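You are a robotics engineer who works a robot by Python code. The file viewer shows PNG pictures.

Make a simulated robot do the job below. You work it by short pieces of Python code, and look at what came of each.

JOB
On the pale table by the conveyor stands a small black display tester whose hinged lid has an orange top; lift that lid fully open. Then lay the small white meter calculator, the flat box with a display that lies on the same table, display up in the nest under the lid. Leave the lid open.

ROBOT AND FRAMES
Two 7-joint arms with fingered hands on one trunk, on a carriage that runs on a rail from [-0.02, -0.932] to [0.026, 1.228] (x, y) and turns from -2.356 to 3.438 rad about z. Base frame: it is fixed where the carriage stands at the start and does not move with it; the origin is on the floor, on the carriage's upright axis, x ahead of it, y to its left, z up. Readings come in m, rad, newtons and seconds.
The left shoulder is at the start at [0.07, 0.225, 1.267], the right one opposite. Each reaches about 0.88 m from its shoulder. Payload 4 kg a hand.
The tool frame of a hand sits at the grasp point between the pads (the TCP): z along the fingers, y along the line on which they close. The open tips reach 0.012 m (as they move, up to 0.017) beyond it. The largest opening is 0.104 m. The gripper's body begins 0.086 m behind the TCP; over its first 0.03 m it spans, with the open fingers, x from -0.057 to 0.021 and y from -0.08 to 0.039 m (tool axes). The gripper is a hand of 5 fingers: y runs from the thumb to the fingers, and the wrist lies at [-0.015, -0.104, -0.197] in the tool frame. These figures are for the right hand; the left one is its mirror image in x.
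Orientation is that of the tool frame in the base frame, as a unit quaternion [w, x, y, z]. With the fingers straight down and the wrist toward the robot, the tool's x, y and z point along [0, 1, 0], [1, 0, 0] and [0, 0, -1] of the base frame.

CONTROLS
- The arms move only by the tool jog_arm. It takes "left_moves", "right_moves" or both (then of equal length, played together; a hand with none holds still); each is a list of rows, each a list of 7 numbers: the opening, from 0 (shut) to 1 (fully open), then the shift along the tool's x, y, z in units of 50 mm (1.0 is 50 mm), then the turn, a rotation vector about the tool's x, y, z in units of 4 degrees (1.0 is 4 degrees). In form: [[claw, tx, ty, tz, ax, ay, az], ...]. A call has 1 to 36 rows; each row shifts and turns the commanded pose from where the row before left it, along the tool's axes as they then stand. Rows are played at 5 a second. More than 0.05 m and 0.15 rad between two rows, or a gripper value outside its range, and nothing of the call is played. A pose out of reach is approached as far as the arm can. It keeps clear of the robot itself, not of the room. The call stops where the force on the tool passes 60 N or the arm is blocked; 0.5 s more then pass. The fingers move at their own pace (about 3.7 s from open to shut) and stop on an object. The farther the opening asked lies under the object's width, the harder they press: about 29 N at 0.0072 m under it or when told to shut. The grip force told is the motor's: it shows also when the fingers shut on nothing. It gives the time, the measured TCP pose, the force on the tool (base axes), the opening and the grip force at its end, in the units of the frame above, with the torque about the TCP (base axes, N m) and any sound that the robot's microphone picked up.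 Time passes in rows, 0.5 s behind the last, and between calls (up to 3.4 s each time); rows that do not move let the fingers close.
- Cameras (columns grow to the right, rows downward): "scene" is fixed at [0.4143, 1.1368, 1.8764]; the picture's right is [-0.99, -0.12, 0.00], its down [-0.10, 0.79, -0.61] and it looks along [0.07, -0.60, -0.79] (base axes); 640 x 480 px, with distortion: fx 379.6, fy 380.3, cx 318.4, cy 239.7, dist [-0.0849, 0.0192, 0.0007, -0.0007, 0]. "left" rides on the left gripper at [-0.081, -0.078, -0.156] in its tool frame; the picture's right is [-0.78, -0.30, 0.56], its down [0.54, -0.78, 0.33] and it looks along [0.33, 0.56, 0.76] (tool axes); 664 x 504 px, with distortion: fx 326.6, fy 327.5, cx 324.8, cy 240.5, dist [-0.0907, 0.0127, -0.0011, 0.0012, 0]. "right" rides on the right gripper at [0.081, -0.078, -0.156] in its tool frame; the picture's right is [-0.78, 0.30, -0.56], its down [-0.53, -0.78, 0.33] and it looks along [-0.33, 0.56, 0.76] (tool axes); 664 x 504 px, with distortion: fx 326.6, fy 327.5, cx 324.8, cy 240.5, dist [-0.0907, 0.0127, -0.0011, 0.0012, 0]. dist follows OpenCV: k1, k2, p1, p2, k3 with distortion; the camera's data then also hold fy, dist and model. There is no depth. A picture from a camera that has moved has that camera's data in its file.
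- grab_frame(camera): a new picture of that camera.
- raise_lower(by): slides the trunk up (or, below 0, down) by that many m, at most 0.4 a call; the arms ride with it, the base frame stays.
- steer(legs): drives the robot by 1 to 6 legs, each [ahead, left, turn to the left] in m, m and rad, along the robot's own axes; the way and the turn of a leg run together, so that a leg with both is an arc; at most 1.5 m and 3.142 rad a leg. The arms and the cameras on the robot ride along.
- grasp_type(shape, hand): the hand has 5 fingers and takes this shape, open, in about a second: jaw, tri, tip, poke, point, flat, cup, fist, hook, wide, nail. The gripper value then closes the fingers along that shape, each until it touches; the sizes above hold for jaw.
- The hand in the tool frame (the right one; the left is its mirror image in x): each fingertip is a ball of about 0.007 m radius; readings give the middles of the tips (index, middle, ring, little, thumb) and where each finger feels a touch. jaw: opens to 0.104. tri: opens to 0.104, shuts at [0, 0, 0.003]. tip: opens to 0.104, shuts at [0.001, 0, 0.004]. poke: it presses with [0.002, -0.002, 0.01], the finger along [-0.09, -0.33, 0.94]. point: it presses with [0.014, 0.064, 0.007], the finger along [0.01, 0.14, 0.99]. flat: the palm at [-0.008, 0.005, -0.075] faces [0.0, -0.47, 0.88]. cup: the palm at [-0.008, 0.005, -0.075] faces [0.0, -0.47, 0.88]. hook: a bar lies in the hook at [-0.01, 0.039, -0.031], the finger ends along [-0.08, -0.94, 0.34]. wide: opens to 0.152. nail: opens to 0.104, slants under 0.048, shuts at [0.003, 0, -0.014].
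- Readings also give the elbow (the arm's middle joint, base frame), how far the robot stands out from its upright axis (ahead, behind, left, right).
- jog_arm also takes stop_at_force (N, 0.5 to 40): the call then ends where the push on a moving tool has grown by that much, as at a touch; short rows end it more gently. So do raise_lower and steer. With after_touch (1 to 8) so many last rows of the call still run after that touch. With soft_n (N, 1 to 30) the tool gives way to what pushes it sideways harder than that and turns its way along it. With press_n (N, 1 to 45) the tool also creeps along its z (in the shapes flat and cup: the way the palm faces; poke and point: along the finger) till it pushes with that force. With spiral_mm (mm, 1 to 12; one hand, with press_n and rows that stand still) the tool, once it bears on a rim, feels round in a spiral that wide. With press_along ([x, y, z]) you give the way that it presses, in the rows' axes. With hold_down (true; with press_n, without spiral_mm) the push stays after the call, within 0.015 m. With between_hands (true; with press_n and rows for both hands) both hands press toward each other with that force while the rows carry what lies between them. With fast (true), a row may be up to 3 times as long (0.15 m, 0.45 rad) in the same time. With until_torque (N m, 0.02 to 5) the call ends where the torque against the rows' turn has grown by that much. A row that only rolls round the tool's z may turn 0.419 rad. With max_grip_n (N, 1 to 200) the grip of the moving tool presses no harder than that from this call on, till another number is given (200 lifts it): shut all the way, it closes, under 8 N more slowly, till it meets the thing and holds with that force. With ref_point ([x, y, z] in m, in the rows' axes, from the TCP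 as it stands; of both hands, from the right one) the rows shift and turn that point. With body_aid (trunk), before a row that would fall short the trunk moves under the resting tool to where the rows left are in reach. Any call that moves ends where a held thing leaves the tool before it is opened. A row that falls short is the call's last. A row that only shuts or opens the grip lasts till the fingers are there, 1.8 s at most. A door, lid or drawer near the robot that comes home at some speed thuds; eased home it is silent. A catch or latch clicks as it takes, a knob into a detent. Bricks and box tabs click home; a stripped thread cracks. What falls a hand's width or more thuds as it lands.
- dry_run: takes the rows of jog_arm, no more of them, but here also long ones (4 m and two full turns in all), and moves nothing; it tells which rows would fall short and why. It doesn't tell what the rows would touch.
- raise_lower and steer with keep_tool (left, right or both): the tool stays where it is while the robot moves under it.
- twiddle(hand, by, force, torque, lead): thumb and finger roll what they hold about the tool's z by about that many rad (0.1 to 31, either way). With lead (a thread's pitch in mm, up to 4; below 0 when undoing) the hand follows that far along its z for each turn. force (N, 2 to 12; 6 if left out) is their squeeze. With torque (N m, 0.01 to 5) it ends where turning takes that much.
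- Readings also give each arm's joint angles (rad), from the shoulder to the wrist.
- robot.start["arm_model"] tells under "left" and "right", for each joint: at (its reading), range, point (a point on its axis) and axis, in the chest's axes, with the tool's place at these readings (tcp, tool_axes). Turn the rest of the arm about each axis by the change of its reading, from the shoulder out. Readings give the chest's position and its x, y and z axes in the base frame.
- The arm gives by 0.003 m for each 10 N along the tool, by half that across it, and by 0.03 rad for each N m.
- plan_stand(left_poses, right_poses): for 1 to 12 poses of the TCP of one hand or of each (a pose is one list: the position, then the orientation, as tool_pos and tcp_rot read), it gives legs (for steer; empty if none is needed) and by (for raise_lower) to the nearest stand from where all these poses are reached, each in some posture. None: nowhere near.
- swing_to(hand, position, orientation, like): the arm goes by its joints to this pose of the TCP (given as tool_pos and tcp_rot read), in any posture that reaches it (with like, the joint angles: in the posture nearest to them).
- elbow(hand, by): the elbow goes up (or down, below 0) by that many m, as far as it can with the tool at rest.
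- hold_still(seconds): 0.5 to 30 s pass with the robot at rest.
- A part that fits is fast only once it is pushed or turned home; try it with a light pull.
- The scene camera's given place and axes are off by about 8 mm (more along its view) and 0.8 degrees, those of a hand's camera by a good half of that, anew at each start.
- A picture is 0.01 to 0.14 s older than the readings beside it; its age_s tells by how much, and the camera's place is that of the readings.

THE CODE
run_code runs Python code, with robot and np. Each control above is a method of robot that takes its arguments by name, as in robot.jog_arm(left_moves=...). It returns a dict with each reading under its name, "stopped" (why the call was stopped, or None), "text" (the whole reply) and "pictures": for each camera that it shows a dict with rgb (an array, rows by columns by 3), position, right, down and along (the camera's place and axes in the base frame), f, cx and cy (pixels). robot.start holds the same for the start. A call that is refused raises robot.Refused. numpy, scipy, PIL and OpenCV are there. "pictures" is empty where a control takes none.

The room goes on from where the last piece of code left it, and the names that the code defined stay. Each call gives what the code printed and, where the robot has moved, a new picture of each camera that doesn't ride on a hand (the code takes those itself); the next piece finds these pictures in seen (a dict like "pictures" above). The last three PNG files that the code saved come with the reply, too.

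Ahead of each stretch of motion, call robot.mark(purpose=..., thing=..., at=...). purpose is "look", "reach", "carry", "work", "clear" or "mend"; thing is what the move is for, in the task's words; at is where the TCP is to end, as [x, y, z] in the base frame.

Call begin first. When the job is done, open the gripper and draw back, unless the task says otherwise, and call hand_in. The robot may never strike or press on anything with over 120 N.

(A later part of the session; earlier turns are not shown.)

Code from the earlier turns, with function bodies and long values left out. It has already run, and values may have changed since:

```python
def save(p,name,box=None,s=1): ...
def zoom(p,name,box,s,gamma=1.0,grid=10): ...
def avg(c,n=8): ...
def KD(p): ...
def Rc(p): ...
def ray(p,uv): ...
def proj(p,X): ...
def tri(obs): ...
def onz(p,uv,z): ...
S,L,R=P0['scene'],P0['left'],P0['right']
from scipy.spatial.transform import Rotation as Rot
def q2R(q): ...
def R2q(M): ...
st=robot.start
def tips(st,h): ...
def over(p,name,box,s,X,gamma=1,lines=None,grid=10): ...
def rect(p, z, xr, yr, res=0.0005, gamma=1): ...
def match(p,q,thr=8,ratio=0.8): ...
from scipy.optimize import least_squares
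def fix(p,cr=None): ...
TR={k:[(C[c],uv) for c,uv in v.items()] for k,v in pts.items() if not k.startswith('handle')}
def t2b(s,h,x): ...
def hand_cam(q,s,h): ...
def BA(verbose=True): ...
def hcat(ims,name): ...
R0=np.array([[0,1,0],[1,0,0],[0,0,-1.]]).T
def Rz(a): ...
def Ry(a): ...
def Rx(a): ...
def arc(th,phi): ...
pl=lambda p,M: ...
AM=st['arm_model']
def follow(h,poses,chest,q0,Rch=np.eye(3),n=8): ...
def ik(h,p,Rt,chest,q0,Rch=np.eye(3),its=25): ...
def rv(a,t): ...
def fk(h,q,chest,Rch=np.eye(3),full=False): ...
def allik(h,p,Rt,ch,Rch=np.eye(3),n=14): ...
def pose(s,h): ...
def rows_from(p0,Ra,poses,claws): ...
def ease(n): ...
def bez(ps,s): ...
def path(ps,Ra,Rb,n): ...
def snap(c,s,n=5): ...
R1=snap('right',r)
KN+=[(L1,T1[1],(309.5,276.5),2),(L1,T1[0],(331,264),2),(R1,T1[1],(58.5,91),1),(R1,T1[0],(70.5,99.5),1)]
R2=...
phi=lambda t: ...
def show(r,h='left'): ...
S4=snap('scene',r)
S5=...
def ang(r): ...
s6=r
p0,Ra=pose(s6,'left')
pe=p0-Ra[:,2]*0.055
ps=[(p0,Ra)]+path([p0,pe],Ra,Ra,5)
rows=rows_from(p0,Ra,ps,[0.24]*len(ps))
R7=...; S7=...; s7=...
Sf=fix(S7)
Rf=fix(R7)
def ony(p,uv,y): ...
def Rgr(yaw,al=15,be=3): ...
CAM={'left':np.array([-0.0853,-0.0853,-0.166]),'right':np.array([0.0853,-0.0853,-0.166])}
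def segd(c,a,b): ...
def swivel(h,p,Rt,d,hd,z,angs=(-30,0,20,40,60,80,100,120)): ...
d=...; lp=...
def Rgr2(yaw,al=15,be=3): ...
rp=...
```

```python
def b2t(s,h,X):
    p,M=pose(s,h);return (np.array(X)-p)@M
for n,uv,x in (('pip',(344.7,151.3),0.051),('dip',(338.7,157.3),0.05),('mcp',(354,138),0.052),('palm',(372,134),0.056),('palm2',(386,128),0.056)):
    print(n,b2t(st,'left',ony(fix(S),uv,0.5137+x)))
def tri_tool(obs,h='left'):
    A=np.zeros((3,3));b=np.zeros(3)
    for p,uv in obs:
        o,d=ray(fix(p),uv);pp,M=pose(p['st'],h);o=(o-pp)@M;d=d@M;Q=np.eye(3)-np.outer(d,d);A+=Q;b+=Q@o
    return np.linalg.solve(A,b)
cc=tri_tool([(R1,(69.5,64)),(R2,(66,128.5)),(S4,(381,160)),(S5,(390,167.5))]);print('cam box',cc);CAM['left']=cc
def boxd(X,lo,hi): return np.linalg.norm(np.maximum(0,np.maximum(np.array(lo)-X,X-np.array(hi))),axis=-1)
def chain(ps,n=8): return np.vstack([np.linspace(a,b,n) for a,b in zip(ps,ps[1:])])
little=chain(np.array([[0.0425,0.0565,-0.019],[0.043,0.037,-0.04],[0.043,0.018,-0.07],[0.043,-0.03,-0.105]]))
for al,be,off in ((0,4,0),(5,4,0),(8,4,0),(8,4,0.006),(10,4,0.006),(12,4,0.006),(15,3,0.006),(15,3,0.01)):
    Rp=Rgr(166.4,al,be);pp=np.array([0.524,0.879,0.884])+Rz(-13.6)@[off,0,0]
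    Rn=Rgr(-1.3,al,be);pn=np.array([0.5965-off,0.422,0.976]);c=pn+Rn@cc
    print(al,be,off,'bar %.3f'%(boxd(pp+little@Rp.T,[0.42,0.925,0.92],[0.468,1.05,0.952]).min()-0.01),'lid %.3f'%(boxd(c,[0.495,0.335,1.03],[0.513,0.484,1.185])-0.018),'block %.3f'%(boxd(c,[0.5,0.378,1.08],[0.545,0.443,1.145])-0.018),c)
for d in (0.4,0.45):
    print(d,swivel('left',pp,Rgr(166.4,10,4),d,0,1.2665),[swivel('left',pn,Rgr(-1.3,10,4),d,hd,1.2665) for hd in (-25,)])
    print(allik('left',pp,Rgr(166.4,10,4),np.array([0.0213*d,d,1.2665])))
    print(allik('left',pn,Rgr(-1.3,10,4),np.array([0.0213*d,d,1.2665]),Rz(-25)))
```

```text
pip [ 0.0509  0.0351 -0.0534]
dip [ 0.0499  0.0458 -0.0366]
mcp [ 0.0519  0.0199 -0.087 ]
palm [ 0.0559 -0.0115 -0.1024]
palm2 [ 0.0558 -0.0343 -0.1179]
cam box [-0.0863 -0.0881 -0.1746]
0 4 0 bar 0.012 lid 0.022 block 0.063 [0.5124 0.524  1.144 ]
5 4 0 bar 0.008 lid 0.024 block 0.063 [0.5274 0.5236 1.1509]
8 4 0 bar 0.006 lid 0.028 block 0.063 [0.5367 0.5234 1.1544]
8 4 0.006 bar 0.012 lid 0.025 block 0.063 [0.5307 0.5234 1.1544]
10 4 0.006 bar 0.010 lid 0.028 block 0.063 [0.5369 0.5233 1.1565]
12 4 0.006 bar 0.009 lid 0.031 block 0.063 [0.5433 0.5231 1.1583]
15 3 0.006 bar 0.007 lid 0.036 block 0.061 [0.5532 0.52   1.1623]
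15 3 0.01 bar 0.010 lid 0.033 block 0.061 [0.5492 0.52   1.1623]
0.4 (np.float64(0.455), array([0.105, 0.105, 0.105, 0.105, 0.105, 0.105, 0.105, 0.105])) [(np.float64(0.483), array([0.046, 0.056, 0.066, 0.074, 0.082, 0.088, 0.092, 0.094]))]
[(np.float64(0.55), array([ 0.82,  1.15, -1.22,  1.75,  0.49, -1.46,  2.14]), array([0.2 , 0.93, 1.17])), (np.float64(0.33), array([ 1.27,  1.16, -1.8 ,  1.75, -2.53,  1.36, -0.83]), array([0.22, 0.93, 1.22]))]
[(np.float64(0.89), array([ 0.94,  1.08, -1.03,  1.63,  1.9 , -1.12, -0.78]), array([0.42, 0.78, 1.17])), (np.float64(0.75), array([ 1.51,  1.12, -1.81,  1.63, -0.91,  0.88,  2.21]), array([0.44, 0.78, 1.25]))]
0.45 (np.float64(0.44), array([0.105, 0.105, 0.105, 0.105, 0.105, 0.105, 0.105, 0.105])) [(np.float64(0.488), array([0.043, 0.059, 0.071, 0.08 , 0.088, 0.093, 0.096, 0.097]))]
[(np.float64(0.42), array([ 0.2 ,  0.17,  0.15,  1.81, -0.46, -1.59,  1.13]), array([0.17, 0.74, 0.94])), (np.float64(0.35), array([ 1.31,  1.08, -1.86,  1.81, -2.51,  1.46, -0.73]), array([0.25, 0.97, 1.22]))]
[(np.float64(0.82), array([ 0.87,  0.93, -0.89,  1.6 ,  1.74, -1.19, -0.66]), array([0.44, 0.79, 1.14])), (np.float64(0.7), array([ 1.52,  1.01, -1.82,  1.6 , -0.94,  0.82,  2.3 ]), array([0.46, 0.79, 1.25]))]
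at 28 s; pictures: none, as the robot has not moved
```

```python
def ikel(h,p,Rt,ch,ez,q0,Rch=np.eye(3)):
    lo,hi=np.array(AM[h]['range']).T
    def f(q):
        pp,RR,Ps,As=fk(h,q,ch,Rch,True);return np.r_[pp-p,0.3*Rot.from_matrix(Rt@RR.T).as_rotvec(),0.1*(Ps[3][2]-ez)]
    r=least_squares(f,q0,bounds=(lo+.03,hi-.03));return r.x,np.linalg.norm(r.fun)
def camclear(q,ch,Rch=np.eye(3)):
    pp,RR,Ps,As=fk('left',q,ch,Rch,True);return segd(pp+RR@CAM['left'],Ps[5]+As[4]*0.3,Ps[5])
q7=np.array(s7['left_joint angles'])
for d in (0.55,0.6):
  ch=np.array([0.0213*d,d,1.2665])
  for ez in (1.2,1.26,1.3):
    print('d',d,'ez',ez)
    for p,yaw in (([0.524,0.879,0.884],-13.6),([0.524,0.879,0.98],-13.6),([0.5965,0.422,0.976],-1.3)):
        q,e=ikel('left',p,Rgr(yaw,3,4),ch,ez+0.5*(p[2]-0.884),[1.5,0.9,-2,1.3,-0.6,1.1,1.3])
        print('   ',q.round(2),round(e,4),round(camclear(q,ch),3),fk('left',q,ch,full=True)[2][3].round(2))
        if p[2]==0.98: print('      swing',[fk('left',q7+(q-q7)*s,ch)[0].round(2).tolist() for s in (0,.25,.5,.75,1)])
```

```text
d 0.55 ez 1.2
    [ 1.27  0.95 -1.69  1.17 -0.85  1.3   1.34] 0.0 0.058 [0.29 1.04 1.2 ]
    [ 1.49  1.03 -1.75  1.32 -0.81  1.39  1.47] 0.0 0.047 [0.27 1.06 1.25]
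      swing [[0.46, 0.96, 1.23], [0.55, 0.84, 1.1], [0.56, 0.72, 1.01], [0.54, 0.74, 0.95], [0.52, 0.88, 0.98]]
    [ 1.53  0.05 -1.86  0.99 -0.81  0.84  2.17] 0.0 0.096 [0.42 0.77 1.25]
d 0.55 ez 1.26
    [ 1.6   0.85 -2.32  1.17 -0.42  1.16  1.13] 0.0 0.076 [0.32 1.02 1.26]
    [ 1.83  0.93 -2.32  1.32 -0.49  1.25  1.29] 0.0 0.064 [0.29 1.04 1.31]
      swing [[0.46, 0.96, 1.23], [0.55, 0.79, 1.09], [0.54, 0.64, 1.0], [0.51, 0.68, 0.93], [0.52, 0.88, 0.98]]
    [ 1.73 -0.06 -2.31  0.99 -0.15  0.72  1.86] 0.0 0.096 [0.42 0.74 1.31]
d 0.55 ez 1.3
    [ 1.69  0.78 -2.54  1.17 -0.23  1.12  1.02] 0.0019 0.082 [0.33 1.   1.28]
    [ 1.93  0.86 -2.54  1.32 -0.33  1.21  1.19] 0.0015 0.07 [0.3  1.03 1.33]
      swing [[0.46, 0.96, 1.23], [0.55, 0.78, 1.08], [0.52, 0.6, 0.99], [0.49, 0.66, 0.92], [0.52, 0.88, 0.98]]
    [ 1.81 -0.15 -2.54  0.99  0.23  0.73  1.67] 0.0017 0.095 [0.41 0.71 1.33]
d 0.6 ez 1.2
    [ 1.28  0.91 -1.71  1.27 -0.86  1.21  1.44] 0.0 0.063 [0.3  1.08 1.2 ]
    [ 1.5   0.99 -1.76  1.41 -0.83  1.3   1.58] 0.0 0.054 [0.29 1.1  1.25]
      swing [[0.46, 1.01, 1.23], [0.55, 0.88, 1.11], [0.56, 0.74, 1.03], [0.53, 0.74, 0.97], [0.52, 0.88, 0.98]]
    [ 1.53 -0.1  -1.91  0.83 -0.73  0.84  2.15] 0.0 0.095 [0.42 0.77 1.25]
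d 0.6 ez 1.26
    [ 1.6   0.82 -2.27  1.27 -0.47  1.06  1.24] 0.0 0.079 [0.33 1.06 1.26]
    [ 1.81  0.9  -2.27  1.41 -0.52  1.16  1.4 ] 0.0 0.068 [0.3  1.08 1.31]
      swing [[0.46, 1.01, 1.23], [0.55, 0.84, 1.1], [0.54, 0.67, 1.03], [0.51, 0.69, 0.95], [0.52, 0.88, 0.98]]
    [ 1.74 -0.25 -2.49  0.83  0.14  0.76  1.79] 0.0 0.094 [0.41 0.73 1.31]
d 0.6 ez 1.3
    [ 1.72  0.72 -2.54  1.27 -0.22  1.02  1.09] 0.0012 0.085 [0.34 1.04 1.29]
    [ 1.95  0.8  -2.54  1.41 -0.31  1.1   1.26] 0.0006 0.075 [0.32 1.06 1.34]
      swing [[0.46, 1.01, 1.23], [0.55, 0.82, 1.1], [0.51, 0.63, 1.02], [0.48, 0.66, 0.94], [0.52, 0.88, 0.98]]
    [ 1.76 -0.27 -2.54  0.83  0.21  0.76  1.76] 0.0036 0.093 [0.4  0.72 1.31]
at 28 s; pictures: none, as the robot has not moved
```

```python
AL,BE=3,4
def tobody(ps,d,hd): return [(Rz(-hd)@(np.array(p)-[0.0213*d,d,0]),Rz(-hd)@M) for p,M in ps]
p0,Ra=pose(s7,'left');d=0.45
pk=np.array([0.529,0.878,0.884]);Rp=Rgr(166.4,AL,BE)
a=path([p0+[0.0213*d,d,0],[0.53,0.878,1.15],pk+[0,0,0.08]],Ra,Rp,10)+[(pk,Rp),(pk+[0,0,0.08],Rp)]
pn=np.array([0.5915,0.422,0.976])
for hd in (-25,):
    pb=tobody([(pn+[0,0.13,0.07],Rgr(-1.3,AL,BE))],d,hd)[0][0]+[0.0213*d,d,0];print(pb)
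    b=[(bez([pk+[0,0,0.08],[0.53,0.86,1.05],pb],s),Rgr(166.4+(-1.3-hd-166.4)*s,AL,BE)) for s in np.linspace(0,1,11)[1:]]
    c=[(pn+[0,0,0.04],Rgr(-1.3,AL,BE)),(pn,Rgr(-1.3,AL,BE))]
    ps=tobody(a+b,d,0)+tobody(c,d,hd)
    print(robot.dry_run(left_moves=rows_from(p0,Ra,ps,[1]*len(ps)))['text'])
```

```text
[0.4939 0.7884 1.046 ]
every row is in reach
left fingertips at the last pose, as now bent (base frame): [[0.542, 0.2, 0.973], [0.558, 0.207, 0.972], [0.573, 0.212, 0.975], [0.587, 0.218, 0.986], [0.532, 0.238, 0.971]]
at 28 s; pictures: scene
```

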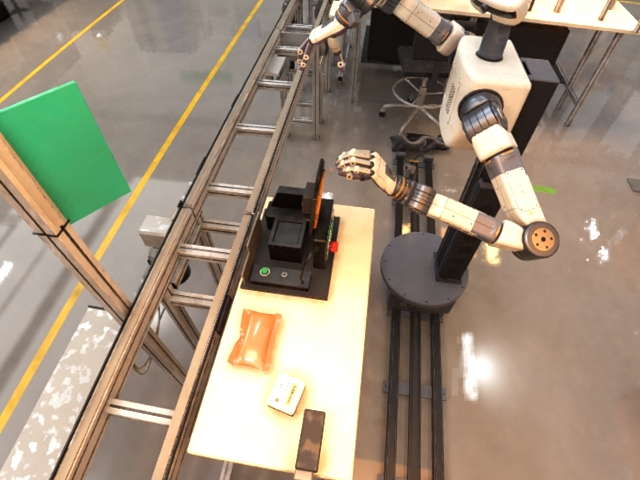

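```python
robot.mark(purpose='reach',thing='small white meter calculator',at=[float(x) for x in pk])
r=robot.steer(legs=[[0.0096,0.45,0]]);s8=r;print(r['text'])
L8=snap('left',r);S8=snap('scene',r,8);R8=snap('right',r,8)
save(L8,'l.png',None,1.5);save(R8,'r0.png',None,1.5)
zoom(R8,'r.png',(220,270,380,440),6,0.6,10)
```

```text
time: 31.1
left_tool_pos: [0.4562, 0.8595, 1.2263]
left_tcp_rot: [0.46, 0.547, 0.538, 0.447]
left_contact_force: [0.1, 0.4, 0.9]
left_torque: [0.01, 0.01, 0.03]
left_gripper_width: 0.0259
left_gripper_force: 0.1
left_shape: jaw
left_fingertips: [[-0.006, 0.0193, 0.0033], [0.0105, 0.0189, 0.0039], [0.0274, 0.02, -0.0001], [0.0425, 0.0218, -0.0122], [0.0001, -0.0198, 0.0037]]
left_joint angles: [-0.81, 0.848, 0.719, 2.379, -1.44, -0.349, 2.452]
left_elbow: [-0.068, 0.9388, 1.1055]
right_tool_pos: [0.5448, 0.5548, 1.329]
right_tcp_rot: [0.0, 0.706, 0.708, 0.0]
right_contact_force: [0.2, -0.4, -0.5]
right_torque: [0.01, 0.01, 0.01]
right_gripper_width: 0.1039
right_gripper_force: 0.1
right_shape: jaw
right_fingertips: [[0.0059, 0.0586, 0.0037], [-0.0115, 0.0594, 0.0041], [-0.0281, 0.0591, 0.0003], [-0.0427, 0.0565, -0.0192], [0.0, -0.0588, 0.0024]]
right_joint angles: [2.079, 0.017, -1.414, 1.328, -1.744, 1.686, -1.852]
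right_elbow: [0.3776, 0.2408, 1.4347]
trunk travel left (down, up): [-0.762, 0.178]
robot x, y, heading: [0.0067, 0.4534, 0.001]
stands out: [0.612, 0.228, 1.0, 1.605]
chest position: [0.0088, 0.4493, 1.2672]
chest axes: [[1.0, 0.003, 0.0001], [-0.003, 1.0, 0.0007], [-0.0001, -0.0007, 1.0]]
at 31 s; pictures: scene, l.png, r0.png, r.png
```

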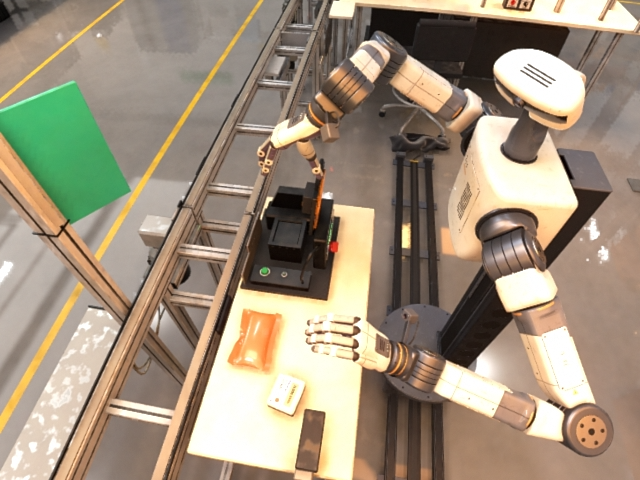

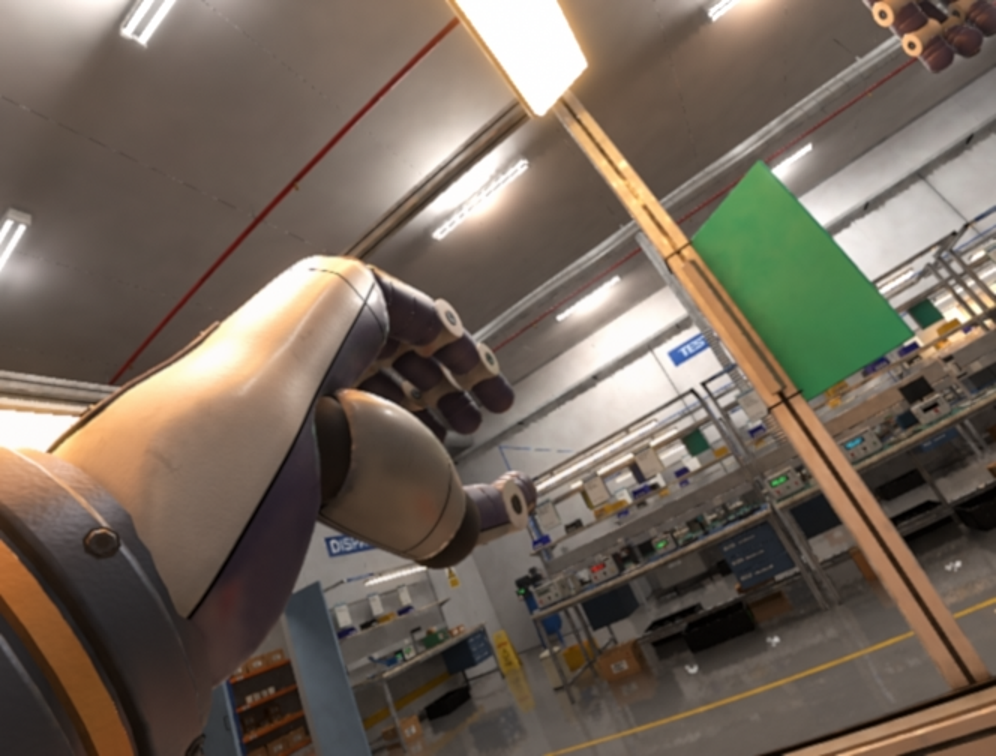

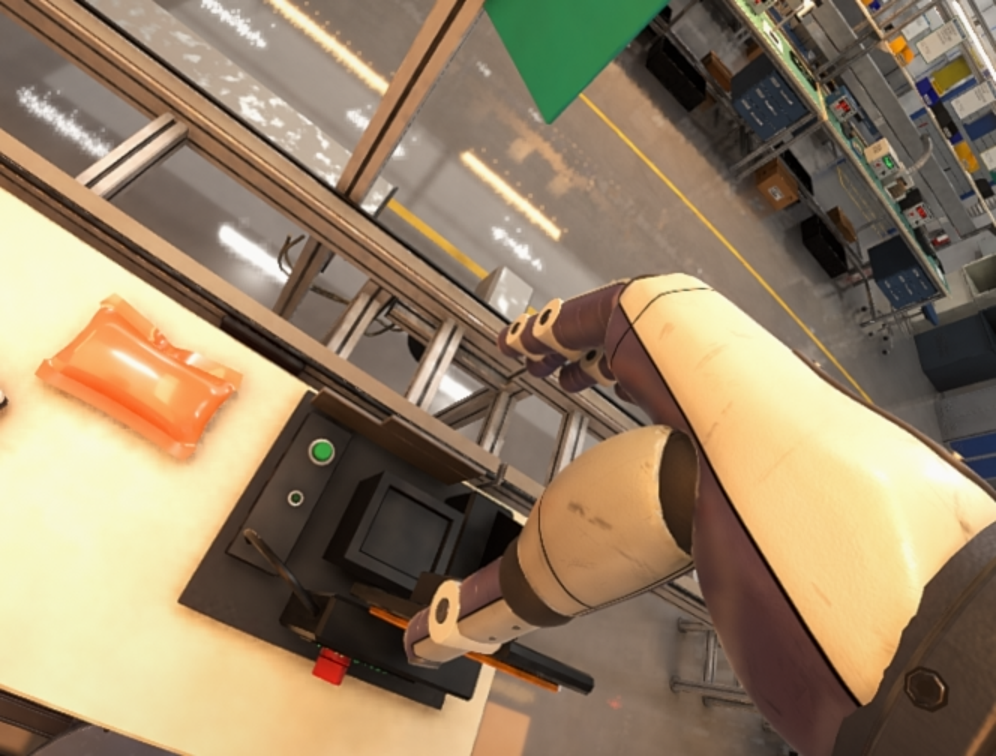

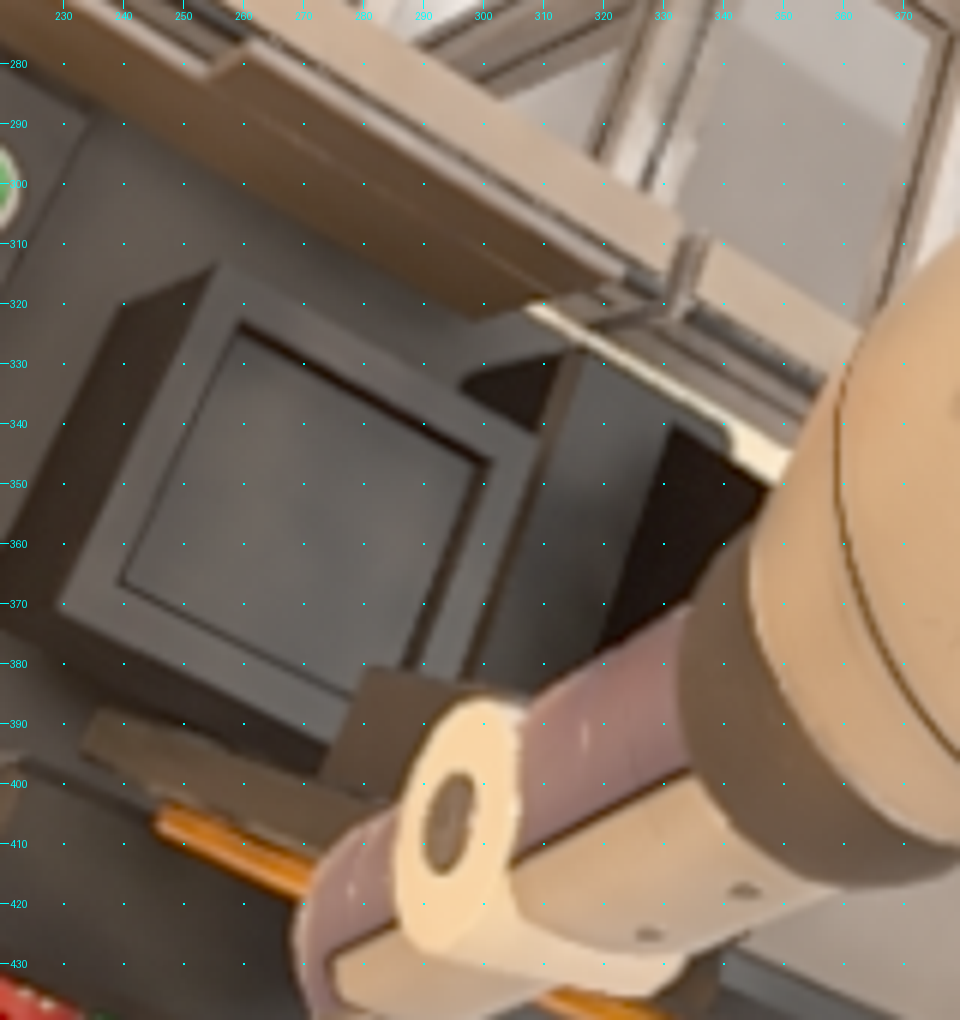

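```python
TR['pk_far_right']=[(S7,(278.2,219.8)),(R7,(47.3,196)),(R8,(301.8,346))]
TR['pk_near_right']=[(S7,(301.6,222.3)),(R7,(4,238.5))]
TR['pk_far_left']=[(S7,(272.1,241)),(R8,(259.3,322.3))]
TR['pk_near_left']=[(S7,(296.8,243.8)),(R8,(239,366.5))]
TR['nb_far_left']=[(S7,(267.5,243.7)),(R8,(256,313))]
TR['nb_near_left']=[(S7,(300.3,247.5)),(R8,(228.7,370.3))]
TR['green'].append((R8,(214,300.5)));TR['smallbtn'].append((R8,(196.8,332)))
TR['base_near_left'].append((R8,(119,400.5)))
TR['ledge']=[(S7,(265.5,214)),(R7,(83,183.5)),(R8,(317,327.5))]
TR['rail_cut'].append((R8,(333.5,307.5)));TR['rail_cut2'].append((R8,(338,309)))
BA()
print('ledge edge',onz(fix(R8),(298.5,383),0.968),onz(fix(R7),(1,267),0.968))
hcat([rect(fix(p),0.96,(0.53,0.67),(0.34,0.49),0.0003,0.55) for p in (S7,R7,R8)],'t.png')
zoom(R8,'r.png',(0,180,240,420),4,0.8,10)
```

```text
{'scene': array([ 0.0035, -0.0001, -0.0008, -0.0009, -0.0006, -0.0093]), 'left': array([-0.003 ,  0.0041, -0.0043, -0.006 ,  0.0034,  0.0031]), 'right': array([-0.0022, -0.0022,  0.0042,  0.0023,  0.0083,  0.0024])} [ 0.0105 -0.0562 -0.0199  0.0177  0.0414 -0.0379  0.0158  0.0497 -0.0145] 42.34123632446027 243
or_far_right [0.6458 0.3519 1.0358] [[0.5, 0.3], [0.1, -0.3], [0.5, -1.0], [0.3, -0.2]]
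or_far_left [0.6477 0.4636 1.0348] [[-0.1, -0.3], [0.1, 0.8], [-0.4, -0.9]]
or_near_left [0.5158 0.4661 1.0363] [[0.1, 0.0], [-0.0, -0.1]]
or_near_right [0.5127 0.3566 1.0389] [[0.1, 0.1], [-0.1, -0.3]]
green [0.6471 0.5427 0.9156] [[0.1, 0.2], [-0.2, 0.3], [0.8, -0.0]]
smallbtn [0.5882 0.5433 0.9086] [[0.2, 0.0], [-0.0, 0.0], [0.2, -0.3]]
base_near_left [0.4514 0.5946 0.8744] [[0.2, 0.0], [-0.0, -0.2], [0.0, -0.2]]
base_near_right [0.4454 0.2664 0.8749] [[-0.1, 0.1], [0.1, -0.2], [-0.4, 0.4]]
table_far_right [0.7239 0.1898 0.8615] [[0.2, -0.0], [-0.6, 0.1], [0.4, 0.2]]
tower_near_left [0.4704 0.4927 1.0286] [[-0.0, -0.0], [0.0, 0.1]]
tower_far_left [0.505  0.492  1.0268] [[-0.2, -0.1], [0.1, 0.4]]
tower_near_right [0.467  0.3299 1.0275] [[0.0, 0.0], [-0.0, -0.0]]
tower_far_right [0.5031 0.3281 1.0243] [[0.2, 0.2], [-0.2, -0.6]]
lid_far_right [0.6544 0.3336 1.0272] [[-0.3, 0.1], [0.5, -0.5], [-0.9, 0.4], [-0.4, 0.1]]
lid_near_left [0.508  0.4834 1.0305] [[0.2, 0.1], [-0.1, -0.3]]
lid_far_left [0.6568 0.4814 1.0285] [[-0.1, 0.0], [-0.0, -0.0], [0.2, 0.4]]
table_near_right [0.3239 0.1982 0.8585] [[-0.1, 0.0], [-0.2, 0.3]]
base_far_right [0.7133 0.2609 0.8768] [[0.0, 0.4], [0.2, -0.1]]
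rail_cut [0.7879 0.2777 0.8566] [[0.3, 0.5], [-0.3, 0.6], [0.4, -0.7]]
rail_cut2 [0.7886 0.2646 0.8557] [[-0.1, 0.4], [0.3, -0.2], [-0.0, 0.1]]
pk_far_right [0.6346 0.3774 0.96  ] [[-0.3, -0.4], [-0.0, 0.3], [-0.7, 0.1]]
pk_near_right [0.5577 0.3791 0.9597] [[0.2, 0.0], [0.3, -0.4]]
pk_far_left [0.6342 0.4691 0.967 ] [[-0.1, -0.1], [-0.2, 0.2]]
pk_near_left [0.5576 0.4712 0.969 ] [[0.1, 0.0], [0.1, -0.2]]
nb_far_left [0.6457 0.4809 0.9669] [[-0.1, -0.0], [-0.1, 0.1]]
nb_near_left [0.5455 0.4843 0.9704] [[-0.1, -0.0], [-0.1, 0.1]]
ledge [0.6809 0.3565 0.9558] [[-0.3, -0.1], [-0.1, 0.0], [-0.1, 0.4]]
ledge edge [0.574 0.363 0.968] [0.5242 0.3556 0.968 ]
at 31 s; pictures: t.png, r.png
```

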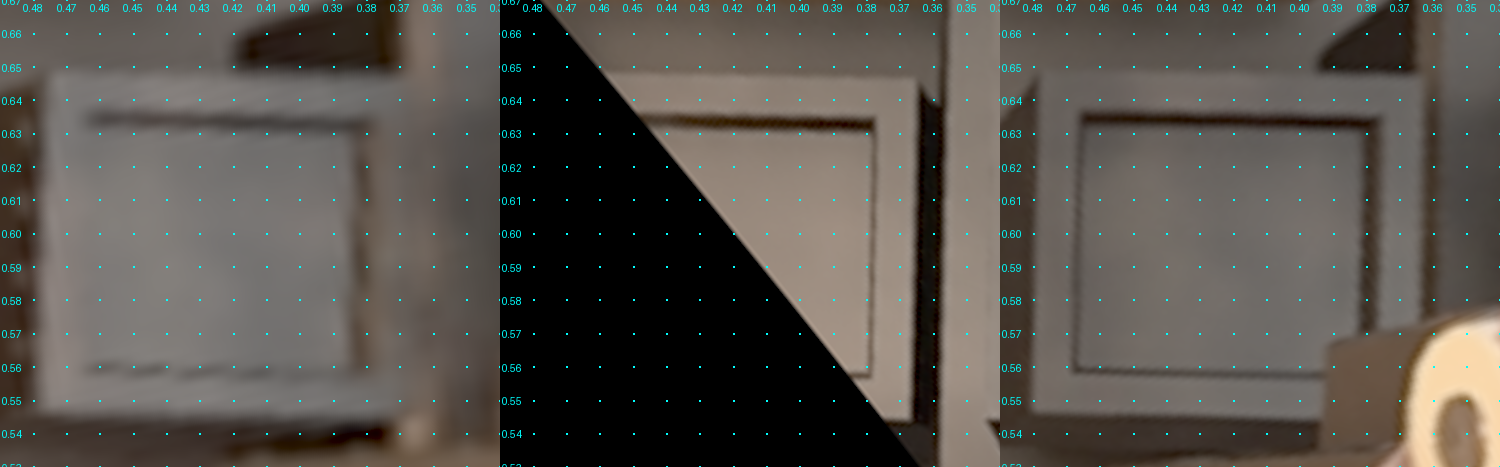

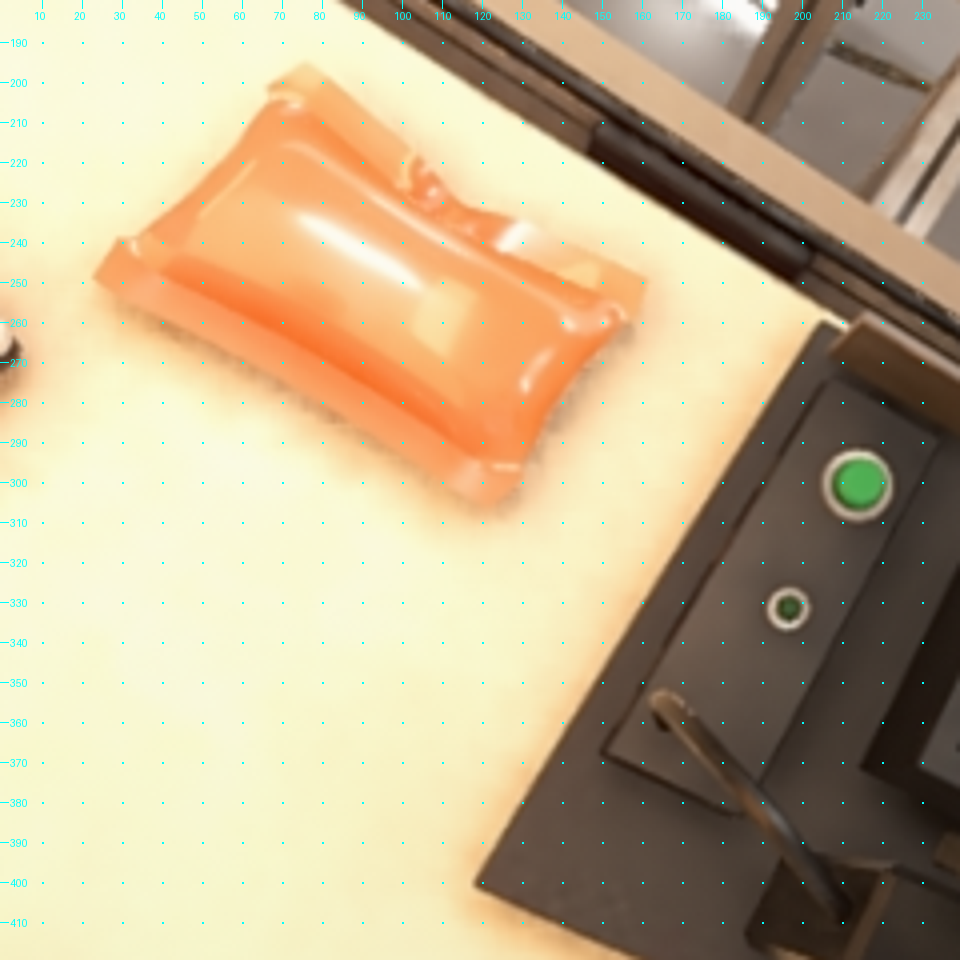

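```python
p0,Ra=pose(s8,'left')
ps=path([p0,[0.53,0.878,1.15],pk+[0,0,0.085]],Ra,Rp,19)
rows=rows_from(p0,Ra,ps,[1]*len(ps))
print(max(np.linalg.norm(x[4:])*np.radians(4) for x in rows))
d=robot.dry_run(left_moves=rows);print(d['text'])
if d['text'].startswith('every row'):
    r=robot.jog_arm(left_moves=rows);s9=r;show(r)
    L9=snap('left',r);S9=snap('scene',r,8)
    over(fix(L9),'l.png',(200,150,560,504),3,tips(r,'left'),1.2,None,20)
    over(fix(S9),'s.png',(230,330,380,480),7,tips(r,'left'),1.2,None)
```

```text
0.13166220989412505
every row is in reach
left fingertips at the last pose, as now bent (base frame): [[0.539, 0.896, 0.967], [0.523, 0.9, 0.966], [0.507, 0.904, 0.97], [0.492, 0.909, 0.981], [0.524, 0.859, 0.965]]
stopped None
time: 35.3
left_tool_pos: [0.5284, 0.8786, 0.9685]
left_tcp_rot: [0.031, 0.119, 0.992, 0.034]
left_contact_force: [0.1, 0.1, 0.5]
left_torque: [0.04, -0.01, 0.01]
left_gripper_width: 0.1037
left_gripper_force: 0.1
left_shape: jaw
left_fingertips: [[-0.0061, 0.0575, 0.0039], [0.0111, 0.059, 0.0044], [0.0273, 0.0585, 0.0], [0.0431, 0.057, -0.0185], [0.0004, -0.06, 0.0023]]
left_joint angles: [-1.07, 2.278, 0.524, 1.878, 1.084, -1.316, 2.443]
left_elbow: [0.2887, 0.9241, 1.3578]
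left joints allow a turn about the tool's z of: [3.665, -1.222]
robot x, y, heading: [0.0067, 0.4535, 0.001]
chest position: [0.0096, 0.452, 1.2653]
at 35 s; pictures: scene, l.png, s.png
```

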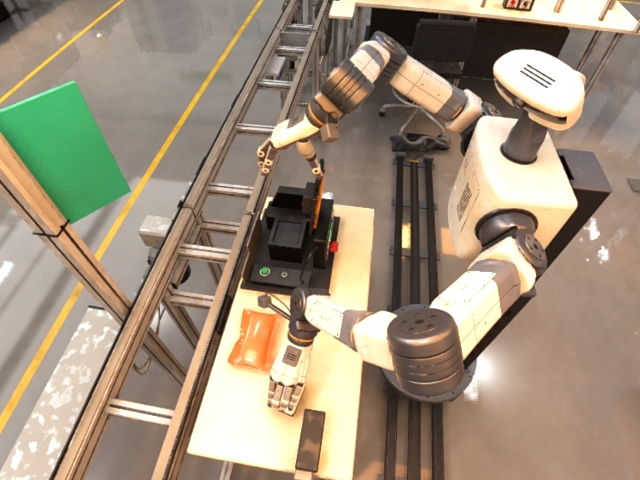

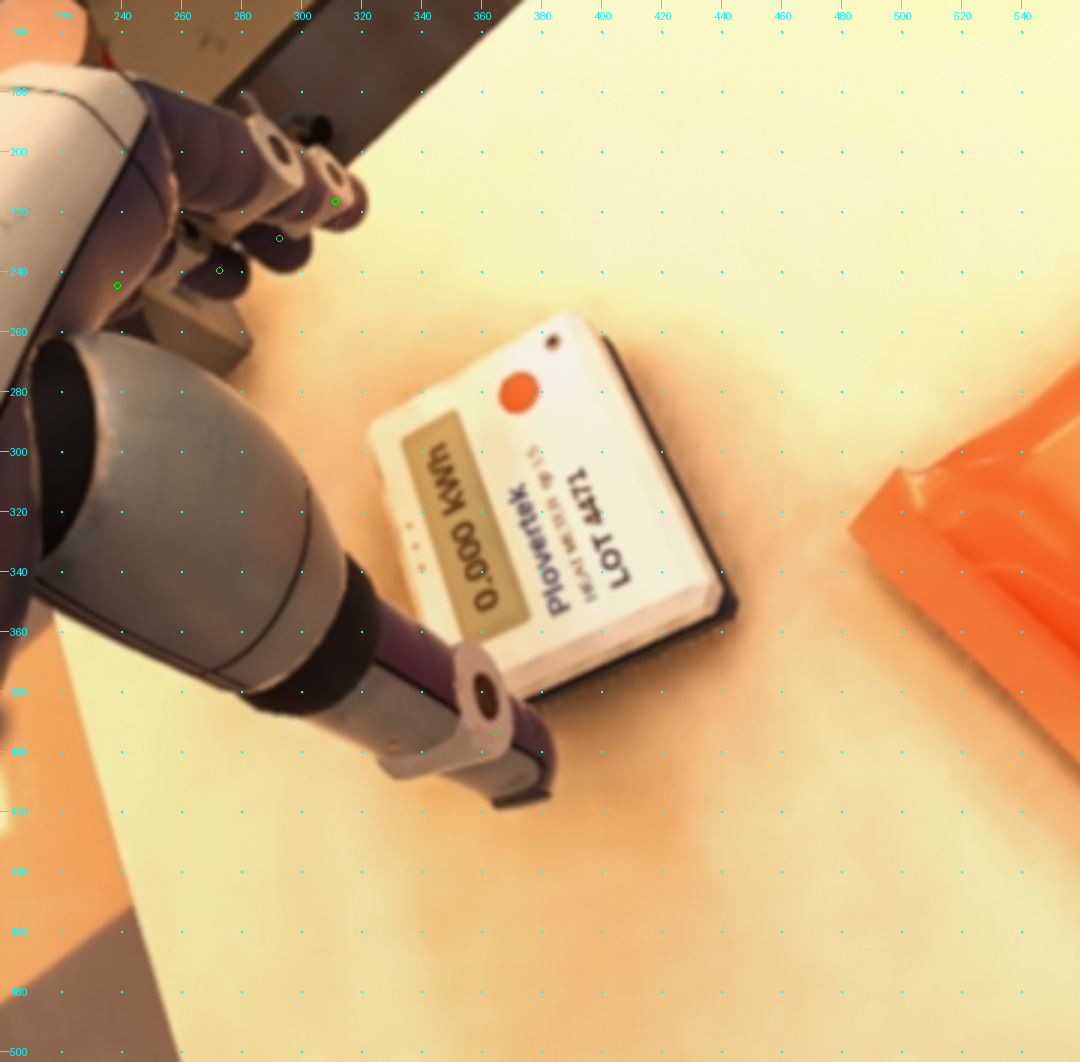

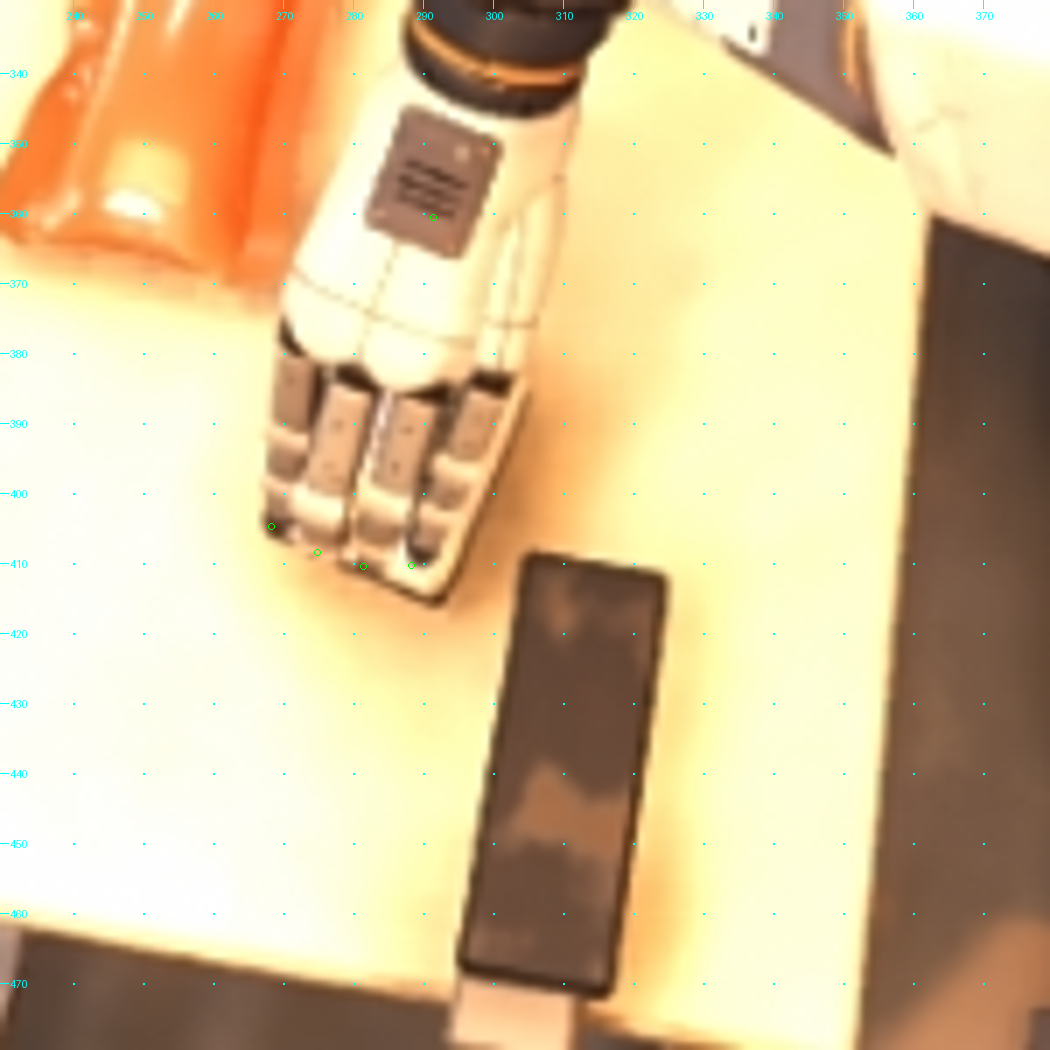

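```python
TR['c_btn']=[(S,(276.4,399.4)),(L9,(372,280))]
TR['c_dot']=[(S,(270,400)),(L9,(383.5,263.3))]
TR['pouch']=[(R8,(22.5,248.5)),(L9,(482,326))]
BA(False)
for k in ('c_btn','c_dot','pouch','pk_far_right','pk_near_right','table_far_right','table_near_right'): print(k,*tri([(fix(p),uv) for p,uv in TR[k]]))
print('table near left',tri([(fix(S),(352.3,479.3)),(fix(L),(270,469.5))]))
zoom(L9,'l.png',(310,240,460,400),7,1.5)
hcat([rect(fix(p),z,(0.47,0.59),(0.815,0.945),0.00025,1.8) for p,z in ((S,0.889),(L9,0.889),(L9,0.861))],'t.png')
```

```text
{'scene': array([ 0.0011, -0.0008, -0.003 , -0.0029, -0.0003, -0.0063]), 'left': array([-0.0032,  0.0038, -0.0012, -0.0053,  0.0036,  0.003 ]), 'right': array([-0.002 , -0.0026,  0.0065,  0.0037,  0.0067,  0.0027])} [ 0.0102 -0.0545 -0.0189  0.0176  0.0422 -0.0372  0.0157  0.0506 -0.0138] 49.088754772420884 255
c_btn [0.5446 0.9051 0.9015] [[-0.1, 0.0], [-0.2, 0.3]]
c_dot [0.5599 0.9088 0.9024] [[-0.1, 0.0], [-0.2, 0.3]]
pouch [0.582  0.8332 0.878 ] [[0.4, 0.1], [-0.8, -0.3]]
pk_far_right [0.6367 0.3779 0.9584] [[-0.2, -0.4], [0.1, 0.2], [-0.8, 0.1]]
pk_near_right [0.5597 0.3797 0.9578] [[0.2, 0.1], [0.4, -0.5]]
table_far_right [0.7259 0.1905 0.8601] [[0.2, -0.0], [-0.6, 0.1], [0.4, 0.2]]
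table_near_right [0.3251 0.1984 0.8549] [[-0.2, 0.0], [-0.2, 0.5]]
table near left (array([0.3413, 1.0525, 0.8646]), [[-0.2, -0.1], [0.0, 0.3]])
at 35 s; pictures: l.png, t.png
```

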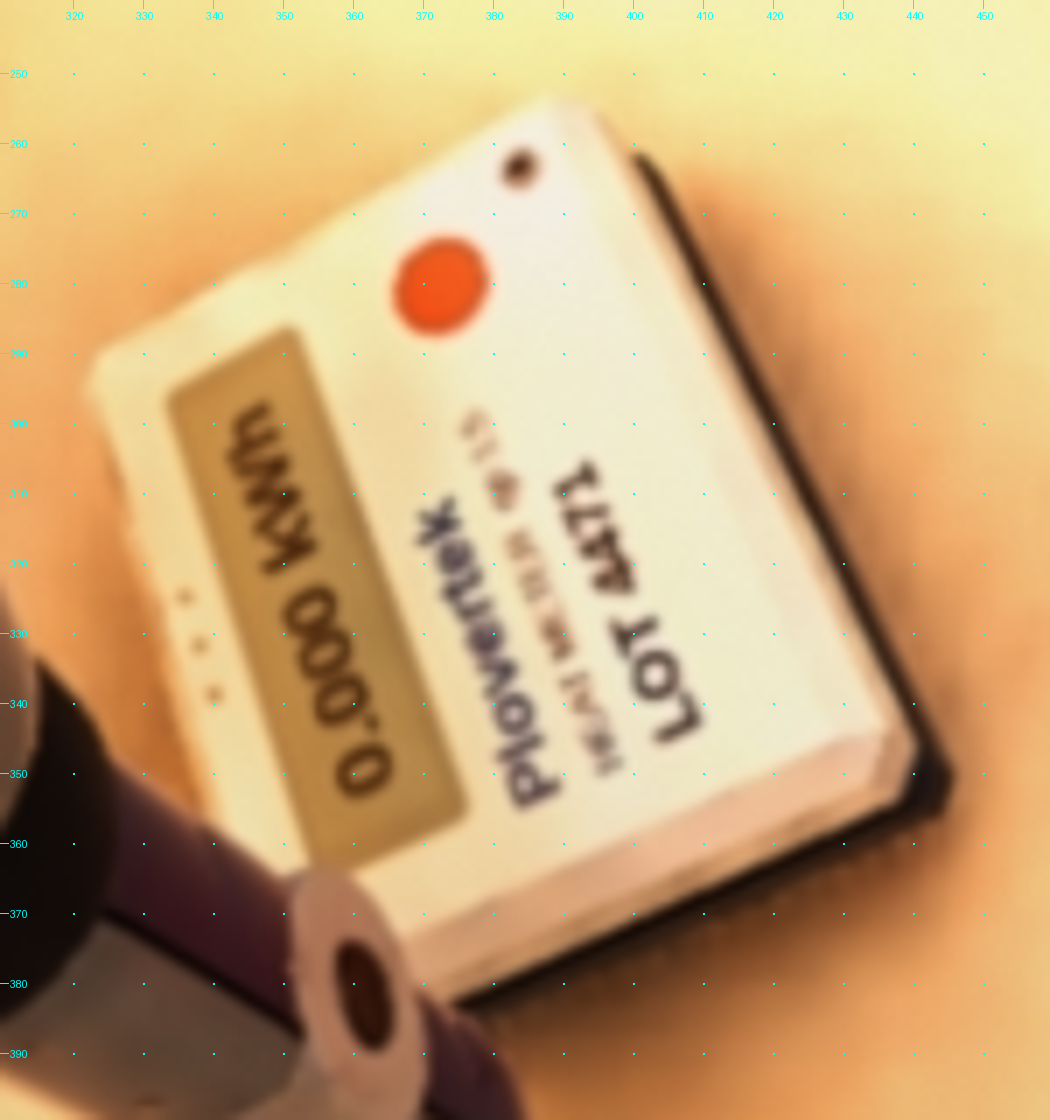

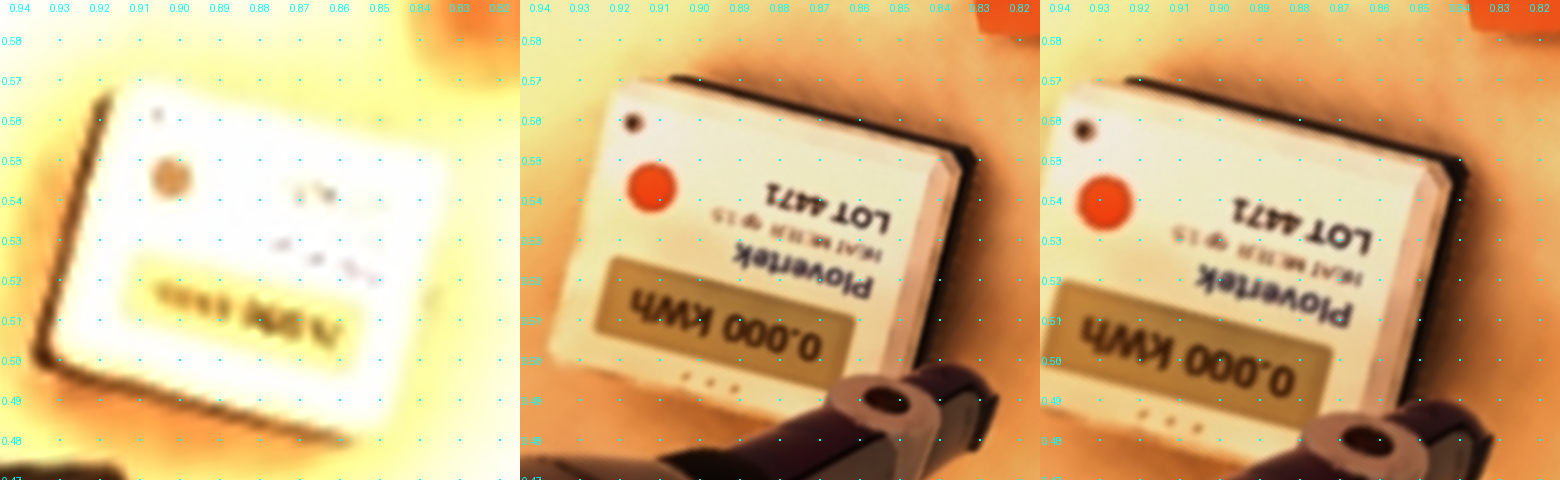

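```python
TR['table_near_left']=[(S,(352.3,479.3)),(L,(270,469.5))]
T9=tips(s9,'left');T8=tips(s8,'right')
KN+=[(S9,T9[0],(268.8,404.3),0.8),(S9,T9[3],(289.3,408.3),1.0)]
BA(False)
for k in ('c_btn','c_dot','pouch','pk_far_right','pk_near_right','table_far_right','table_near_right','table_near_left','base_near_left'): print(k,*tri([(fix(p),uv) for p,uv in TR[k]]))
zt=tri([(fix(p),uv) for p,uv in TR['c_dot']])[0][2]
Lf=fix(L9)
e1=onz(Lf,(376.5,355.5),zt),onz(Lf,(351.5,285.5),zt);print('yaw disp',np.degrees(np.arctan2(*(e1[1]-e1[0])[[1,0]])))
e2=onz(Lf,(445.5,349),0.868),onz(Lf,(403.5,263),0.868);print('yaw base',np.degrees(np.arctan2(*(e2[1]-e2[0])[[1,0]])))
U=Rz(-13.8);c0=np.array([0.525,0.88,0])
for n,p,uv,z in (('top +y',Lf,(368,263.5),zt-.003),('top -x',Lf,(330,317),zt-.003),('top -y',Lf,(400,358),zt),('top +x',Lf,(409,301),zt),('bot -y',Lf,(410,368.5),0.868),('bot +x',Lf,(423,302),0.868),('S bot +y',fix(S),(279,411.3),0.868),('S bot -x',fix(S),(300.3,399.5),0.868)):
    print(n,(onz(p,uv,z)-c0)@U)
p0,Ra=pose(s9,'left');AL,BE=4,3;d=0.4535
pk=np.array([0.530,0.879,0.889]);Rp=Rgr(166.2,AL,BE)
a=[(pk+[0,0,0.04],Rp),(pk,Rp),(pk+[0,0,0.08],Rp)]
for hd in (-25,-35):
    sh=np.array([0.0213*d,d,0])
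    pb=tobody([(pn+[0,0.13,0.07],Rp)],d,hd)[0][0]+sh;print(pb)
    b=[(bez([pk+[0,0,0.08],[0.53,0.86,1.05],pb],s),Rgr(166.4+(-1.3-hd-166.4)*s,AL,BE)) for s in np.linspace(0,1,11)[1:]]
    c=[(p+sh,M) for p,M in tobody([(pn+[0,0,0.04],Rgr(-1.3,AL,BE)),(pn,Rgr(-1.3,AL,BE))],d,hd)]
    ps=a+b+c
    print(robot.dry_run(left_moves=rows_from(p0,Ra,ps,[1]*len(ps)))['text'])
```

```text
{'scene': array([ 0.0014,  0.0005, -0.0034, -0.0018, -0.0005, -0.0065]), 'left': array([-0.0034,  0.0038, -0.001 , -0.0058,  0.0044,  0.0016]), 'right': array([-0.0019, -0.0026,  0.0064,  0.0035,  0.0066,  0.0027])} [ 0.0104 -0.0546 -0.0193  0.0175  0.0421 -0.0373  0.0156  0.0505 -0.0139] 51.9257116457683 264
c_btn [0.5444 0.9052 0.901 ] [[-0.1, 0.0], [-0.2, 0.4]]
c_dot [0.5597 0.9089 0.9019] [[-0.2, 0.0], [-0.3, 0.4]]
pouch [0.582  0.8333 0.8776] [[0.5, 0.1], [-0.9, -0.4]]
pk_far_right [0.6366 0.3779 0.9585] [[-0.2, -0.4], [0.1, 0.2], [-0.8, 0.1]]
pk_near_right [0.5596 0.3796 0.9579] [[0.2, 0.1], [0.4, -0.5]]
table_far_right [0.7258 0.1905 0.8604] [[0.2, -0.0], [-0.5, 0.1], [0.4, 0.1]]
table_near_right [0.325  0.1984 0.8553] [[-0.2, 0.0], [-0.3, 0.5]]
table_near_left [0.3406 1.0526 0.8632] [[-0.1, -0.0], [0.0, 0.2]]
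base_near_left [0.4536 0.5951 0.8709] [[0.2, -0.0], [0.1, -0.1], [-0.1, -0.5]]
yaw disp 75.65668862286603
yaw base 75.81493764353039
top +y [0.0147 0.0455 0.8989]
top -x [-0.0322  0.0198  0.8989]
top -y [ 0.0105 -0.034   0.9019]
top +x [ 0.0326 -0.0008  0.9019]
bot -y [ 0.0049 -0.0353  0.868 ]
bot +x [0.0362 0.0069 0.868 ]
S bot +y [0.0004 0.0465 0.868 ]
S bot -x [-0.0385  0.0001  0.868 ]
[0.4954 0.7887 1.046 ]
every row is in reach
left fingertips at the last pose, as now bent (base frame): [[0.569, 0.615, 0.979], [0.585, 0.621, 0.977], [0.6, 0.628, 0.979], [0.614, 0.638, 0.997], [0.527, 0.726, 0.973]]
[0.4298 0.8679 1.046 ]
every row is in reach
left fingertips at the last pose, as now bent (base frame): [[0.532, 0.71, 0.978], [0.547, 0.718, 0.976], [0.561, 0.728, 0.979], [0.573, 0.74, 0.996], [0.471, 0.811, 0.972]]
at 35 s; pictures: scene
```

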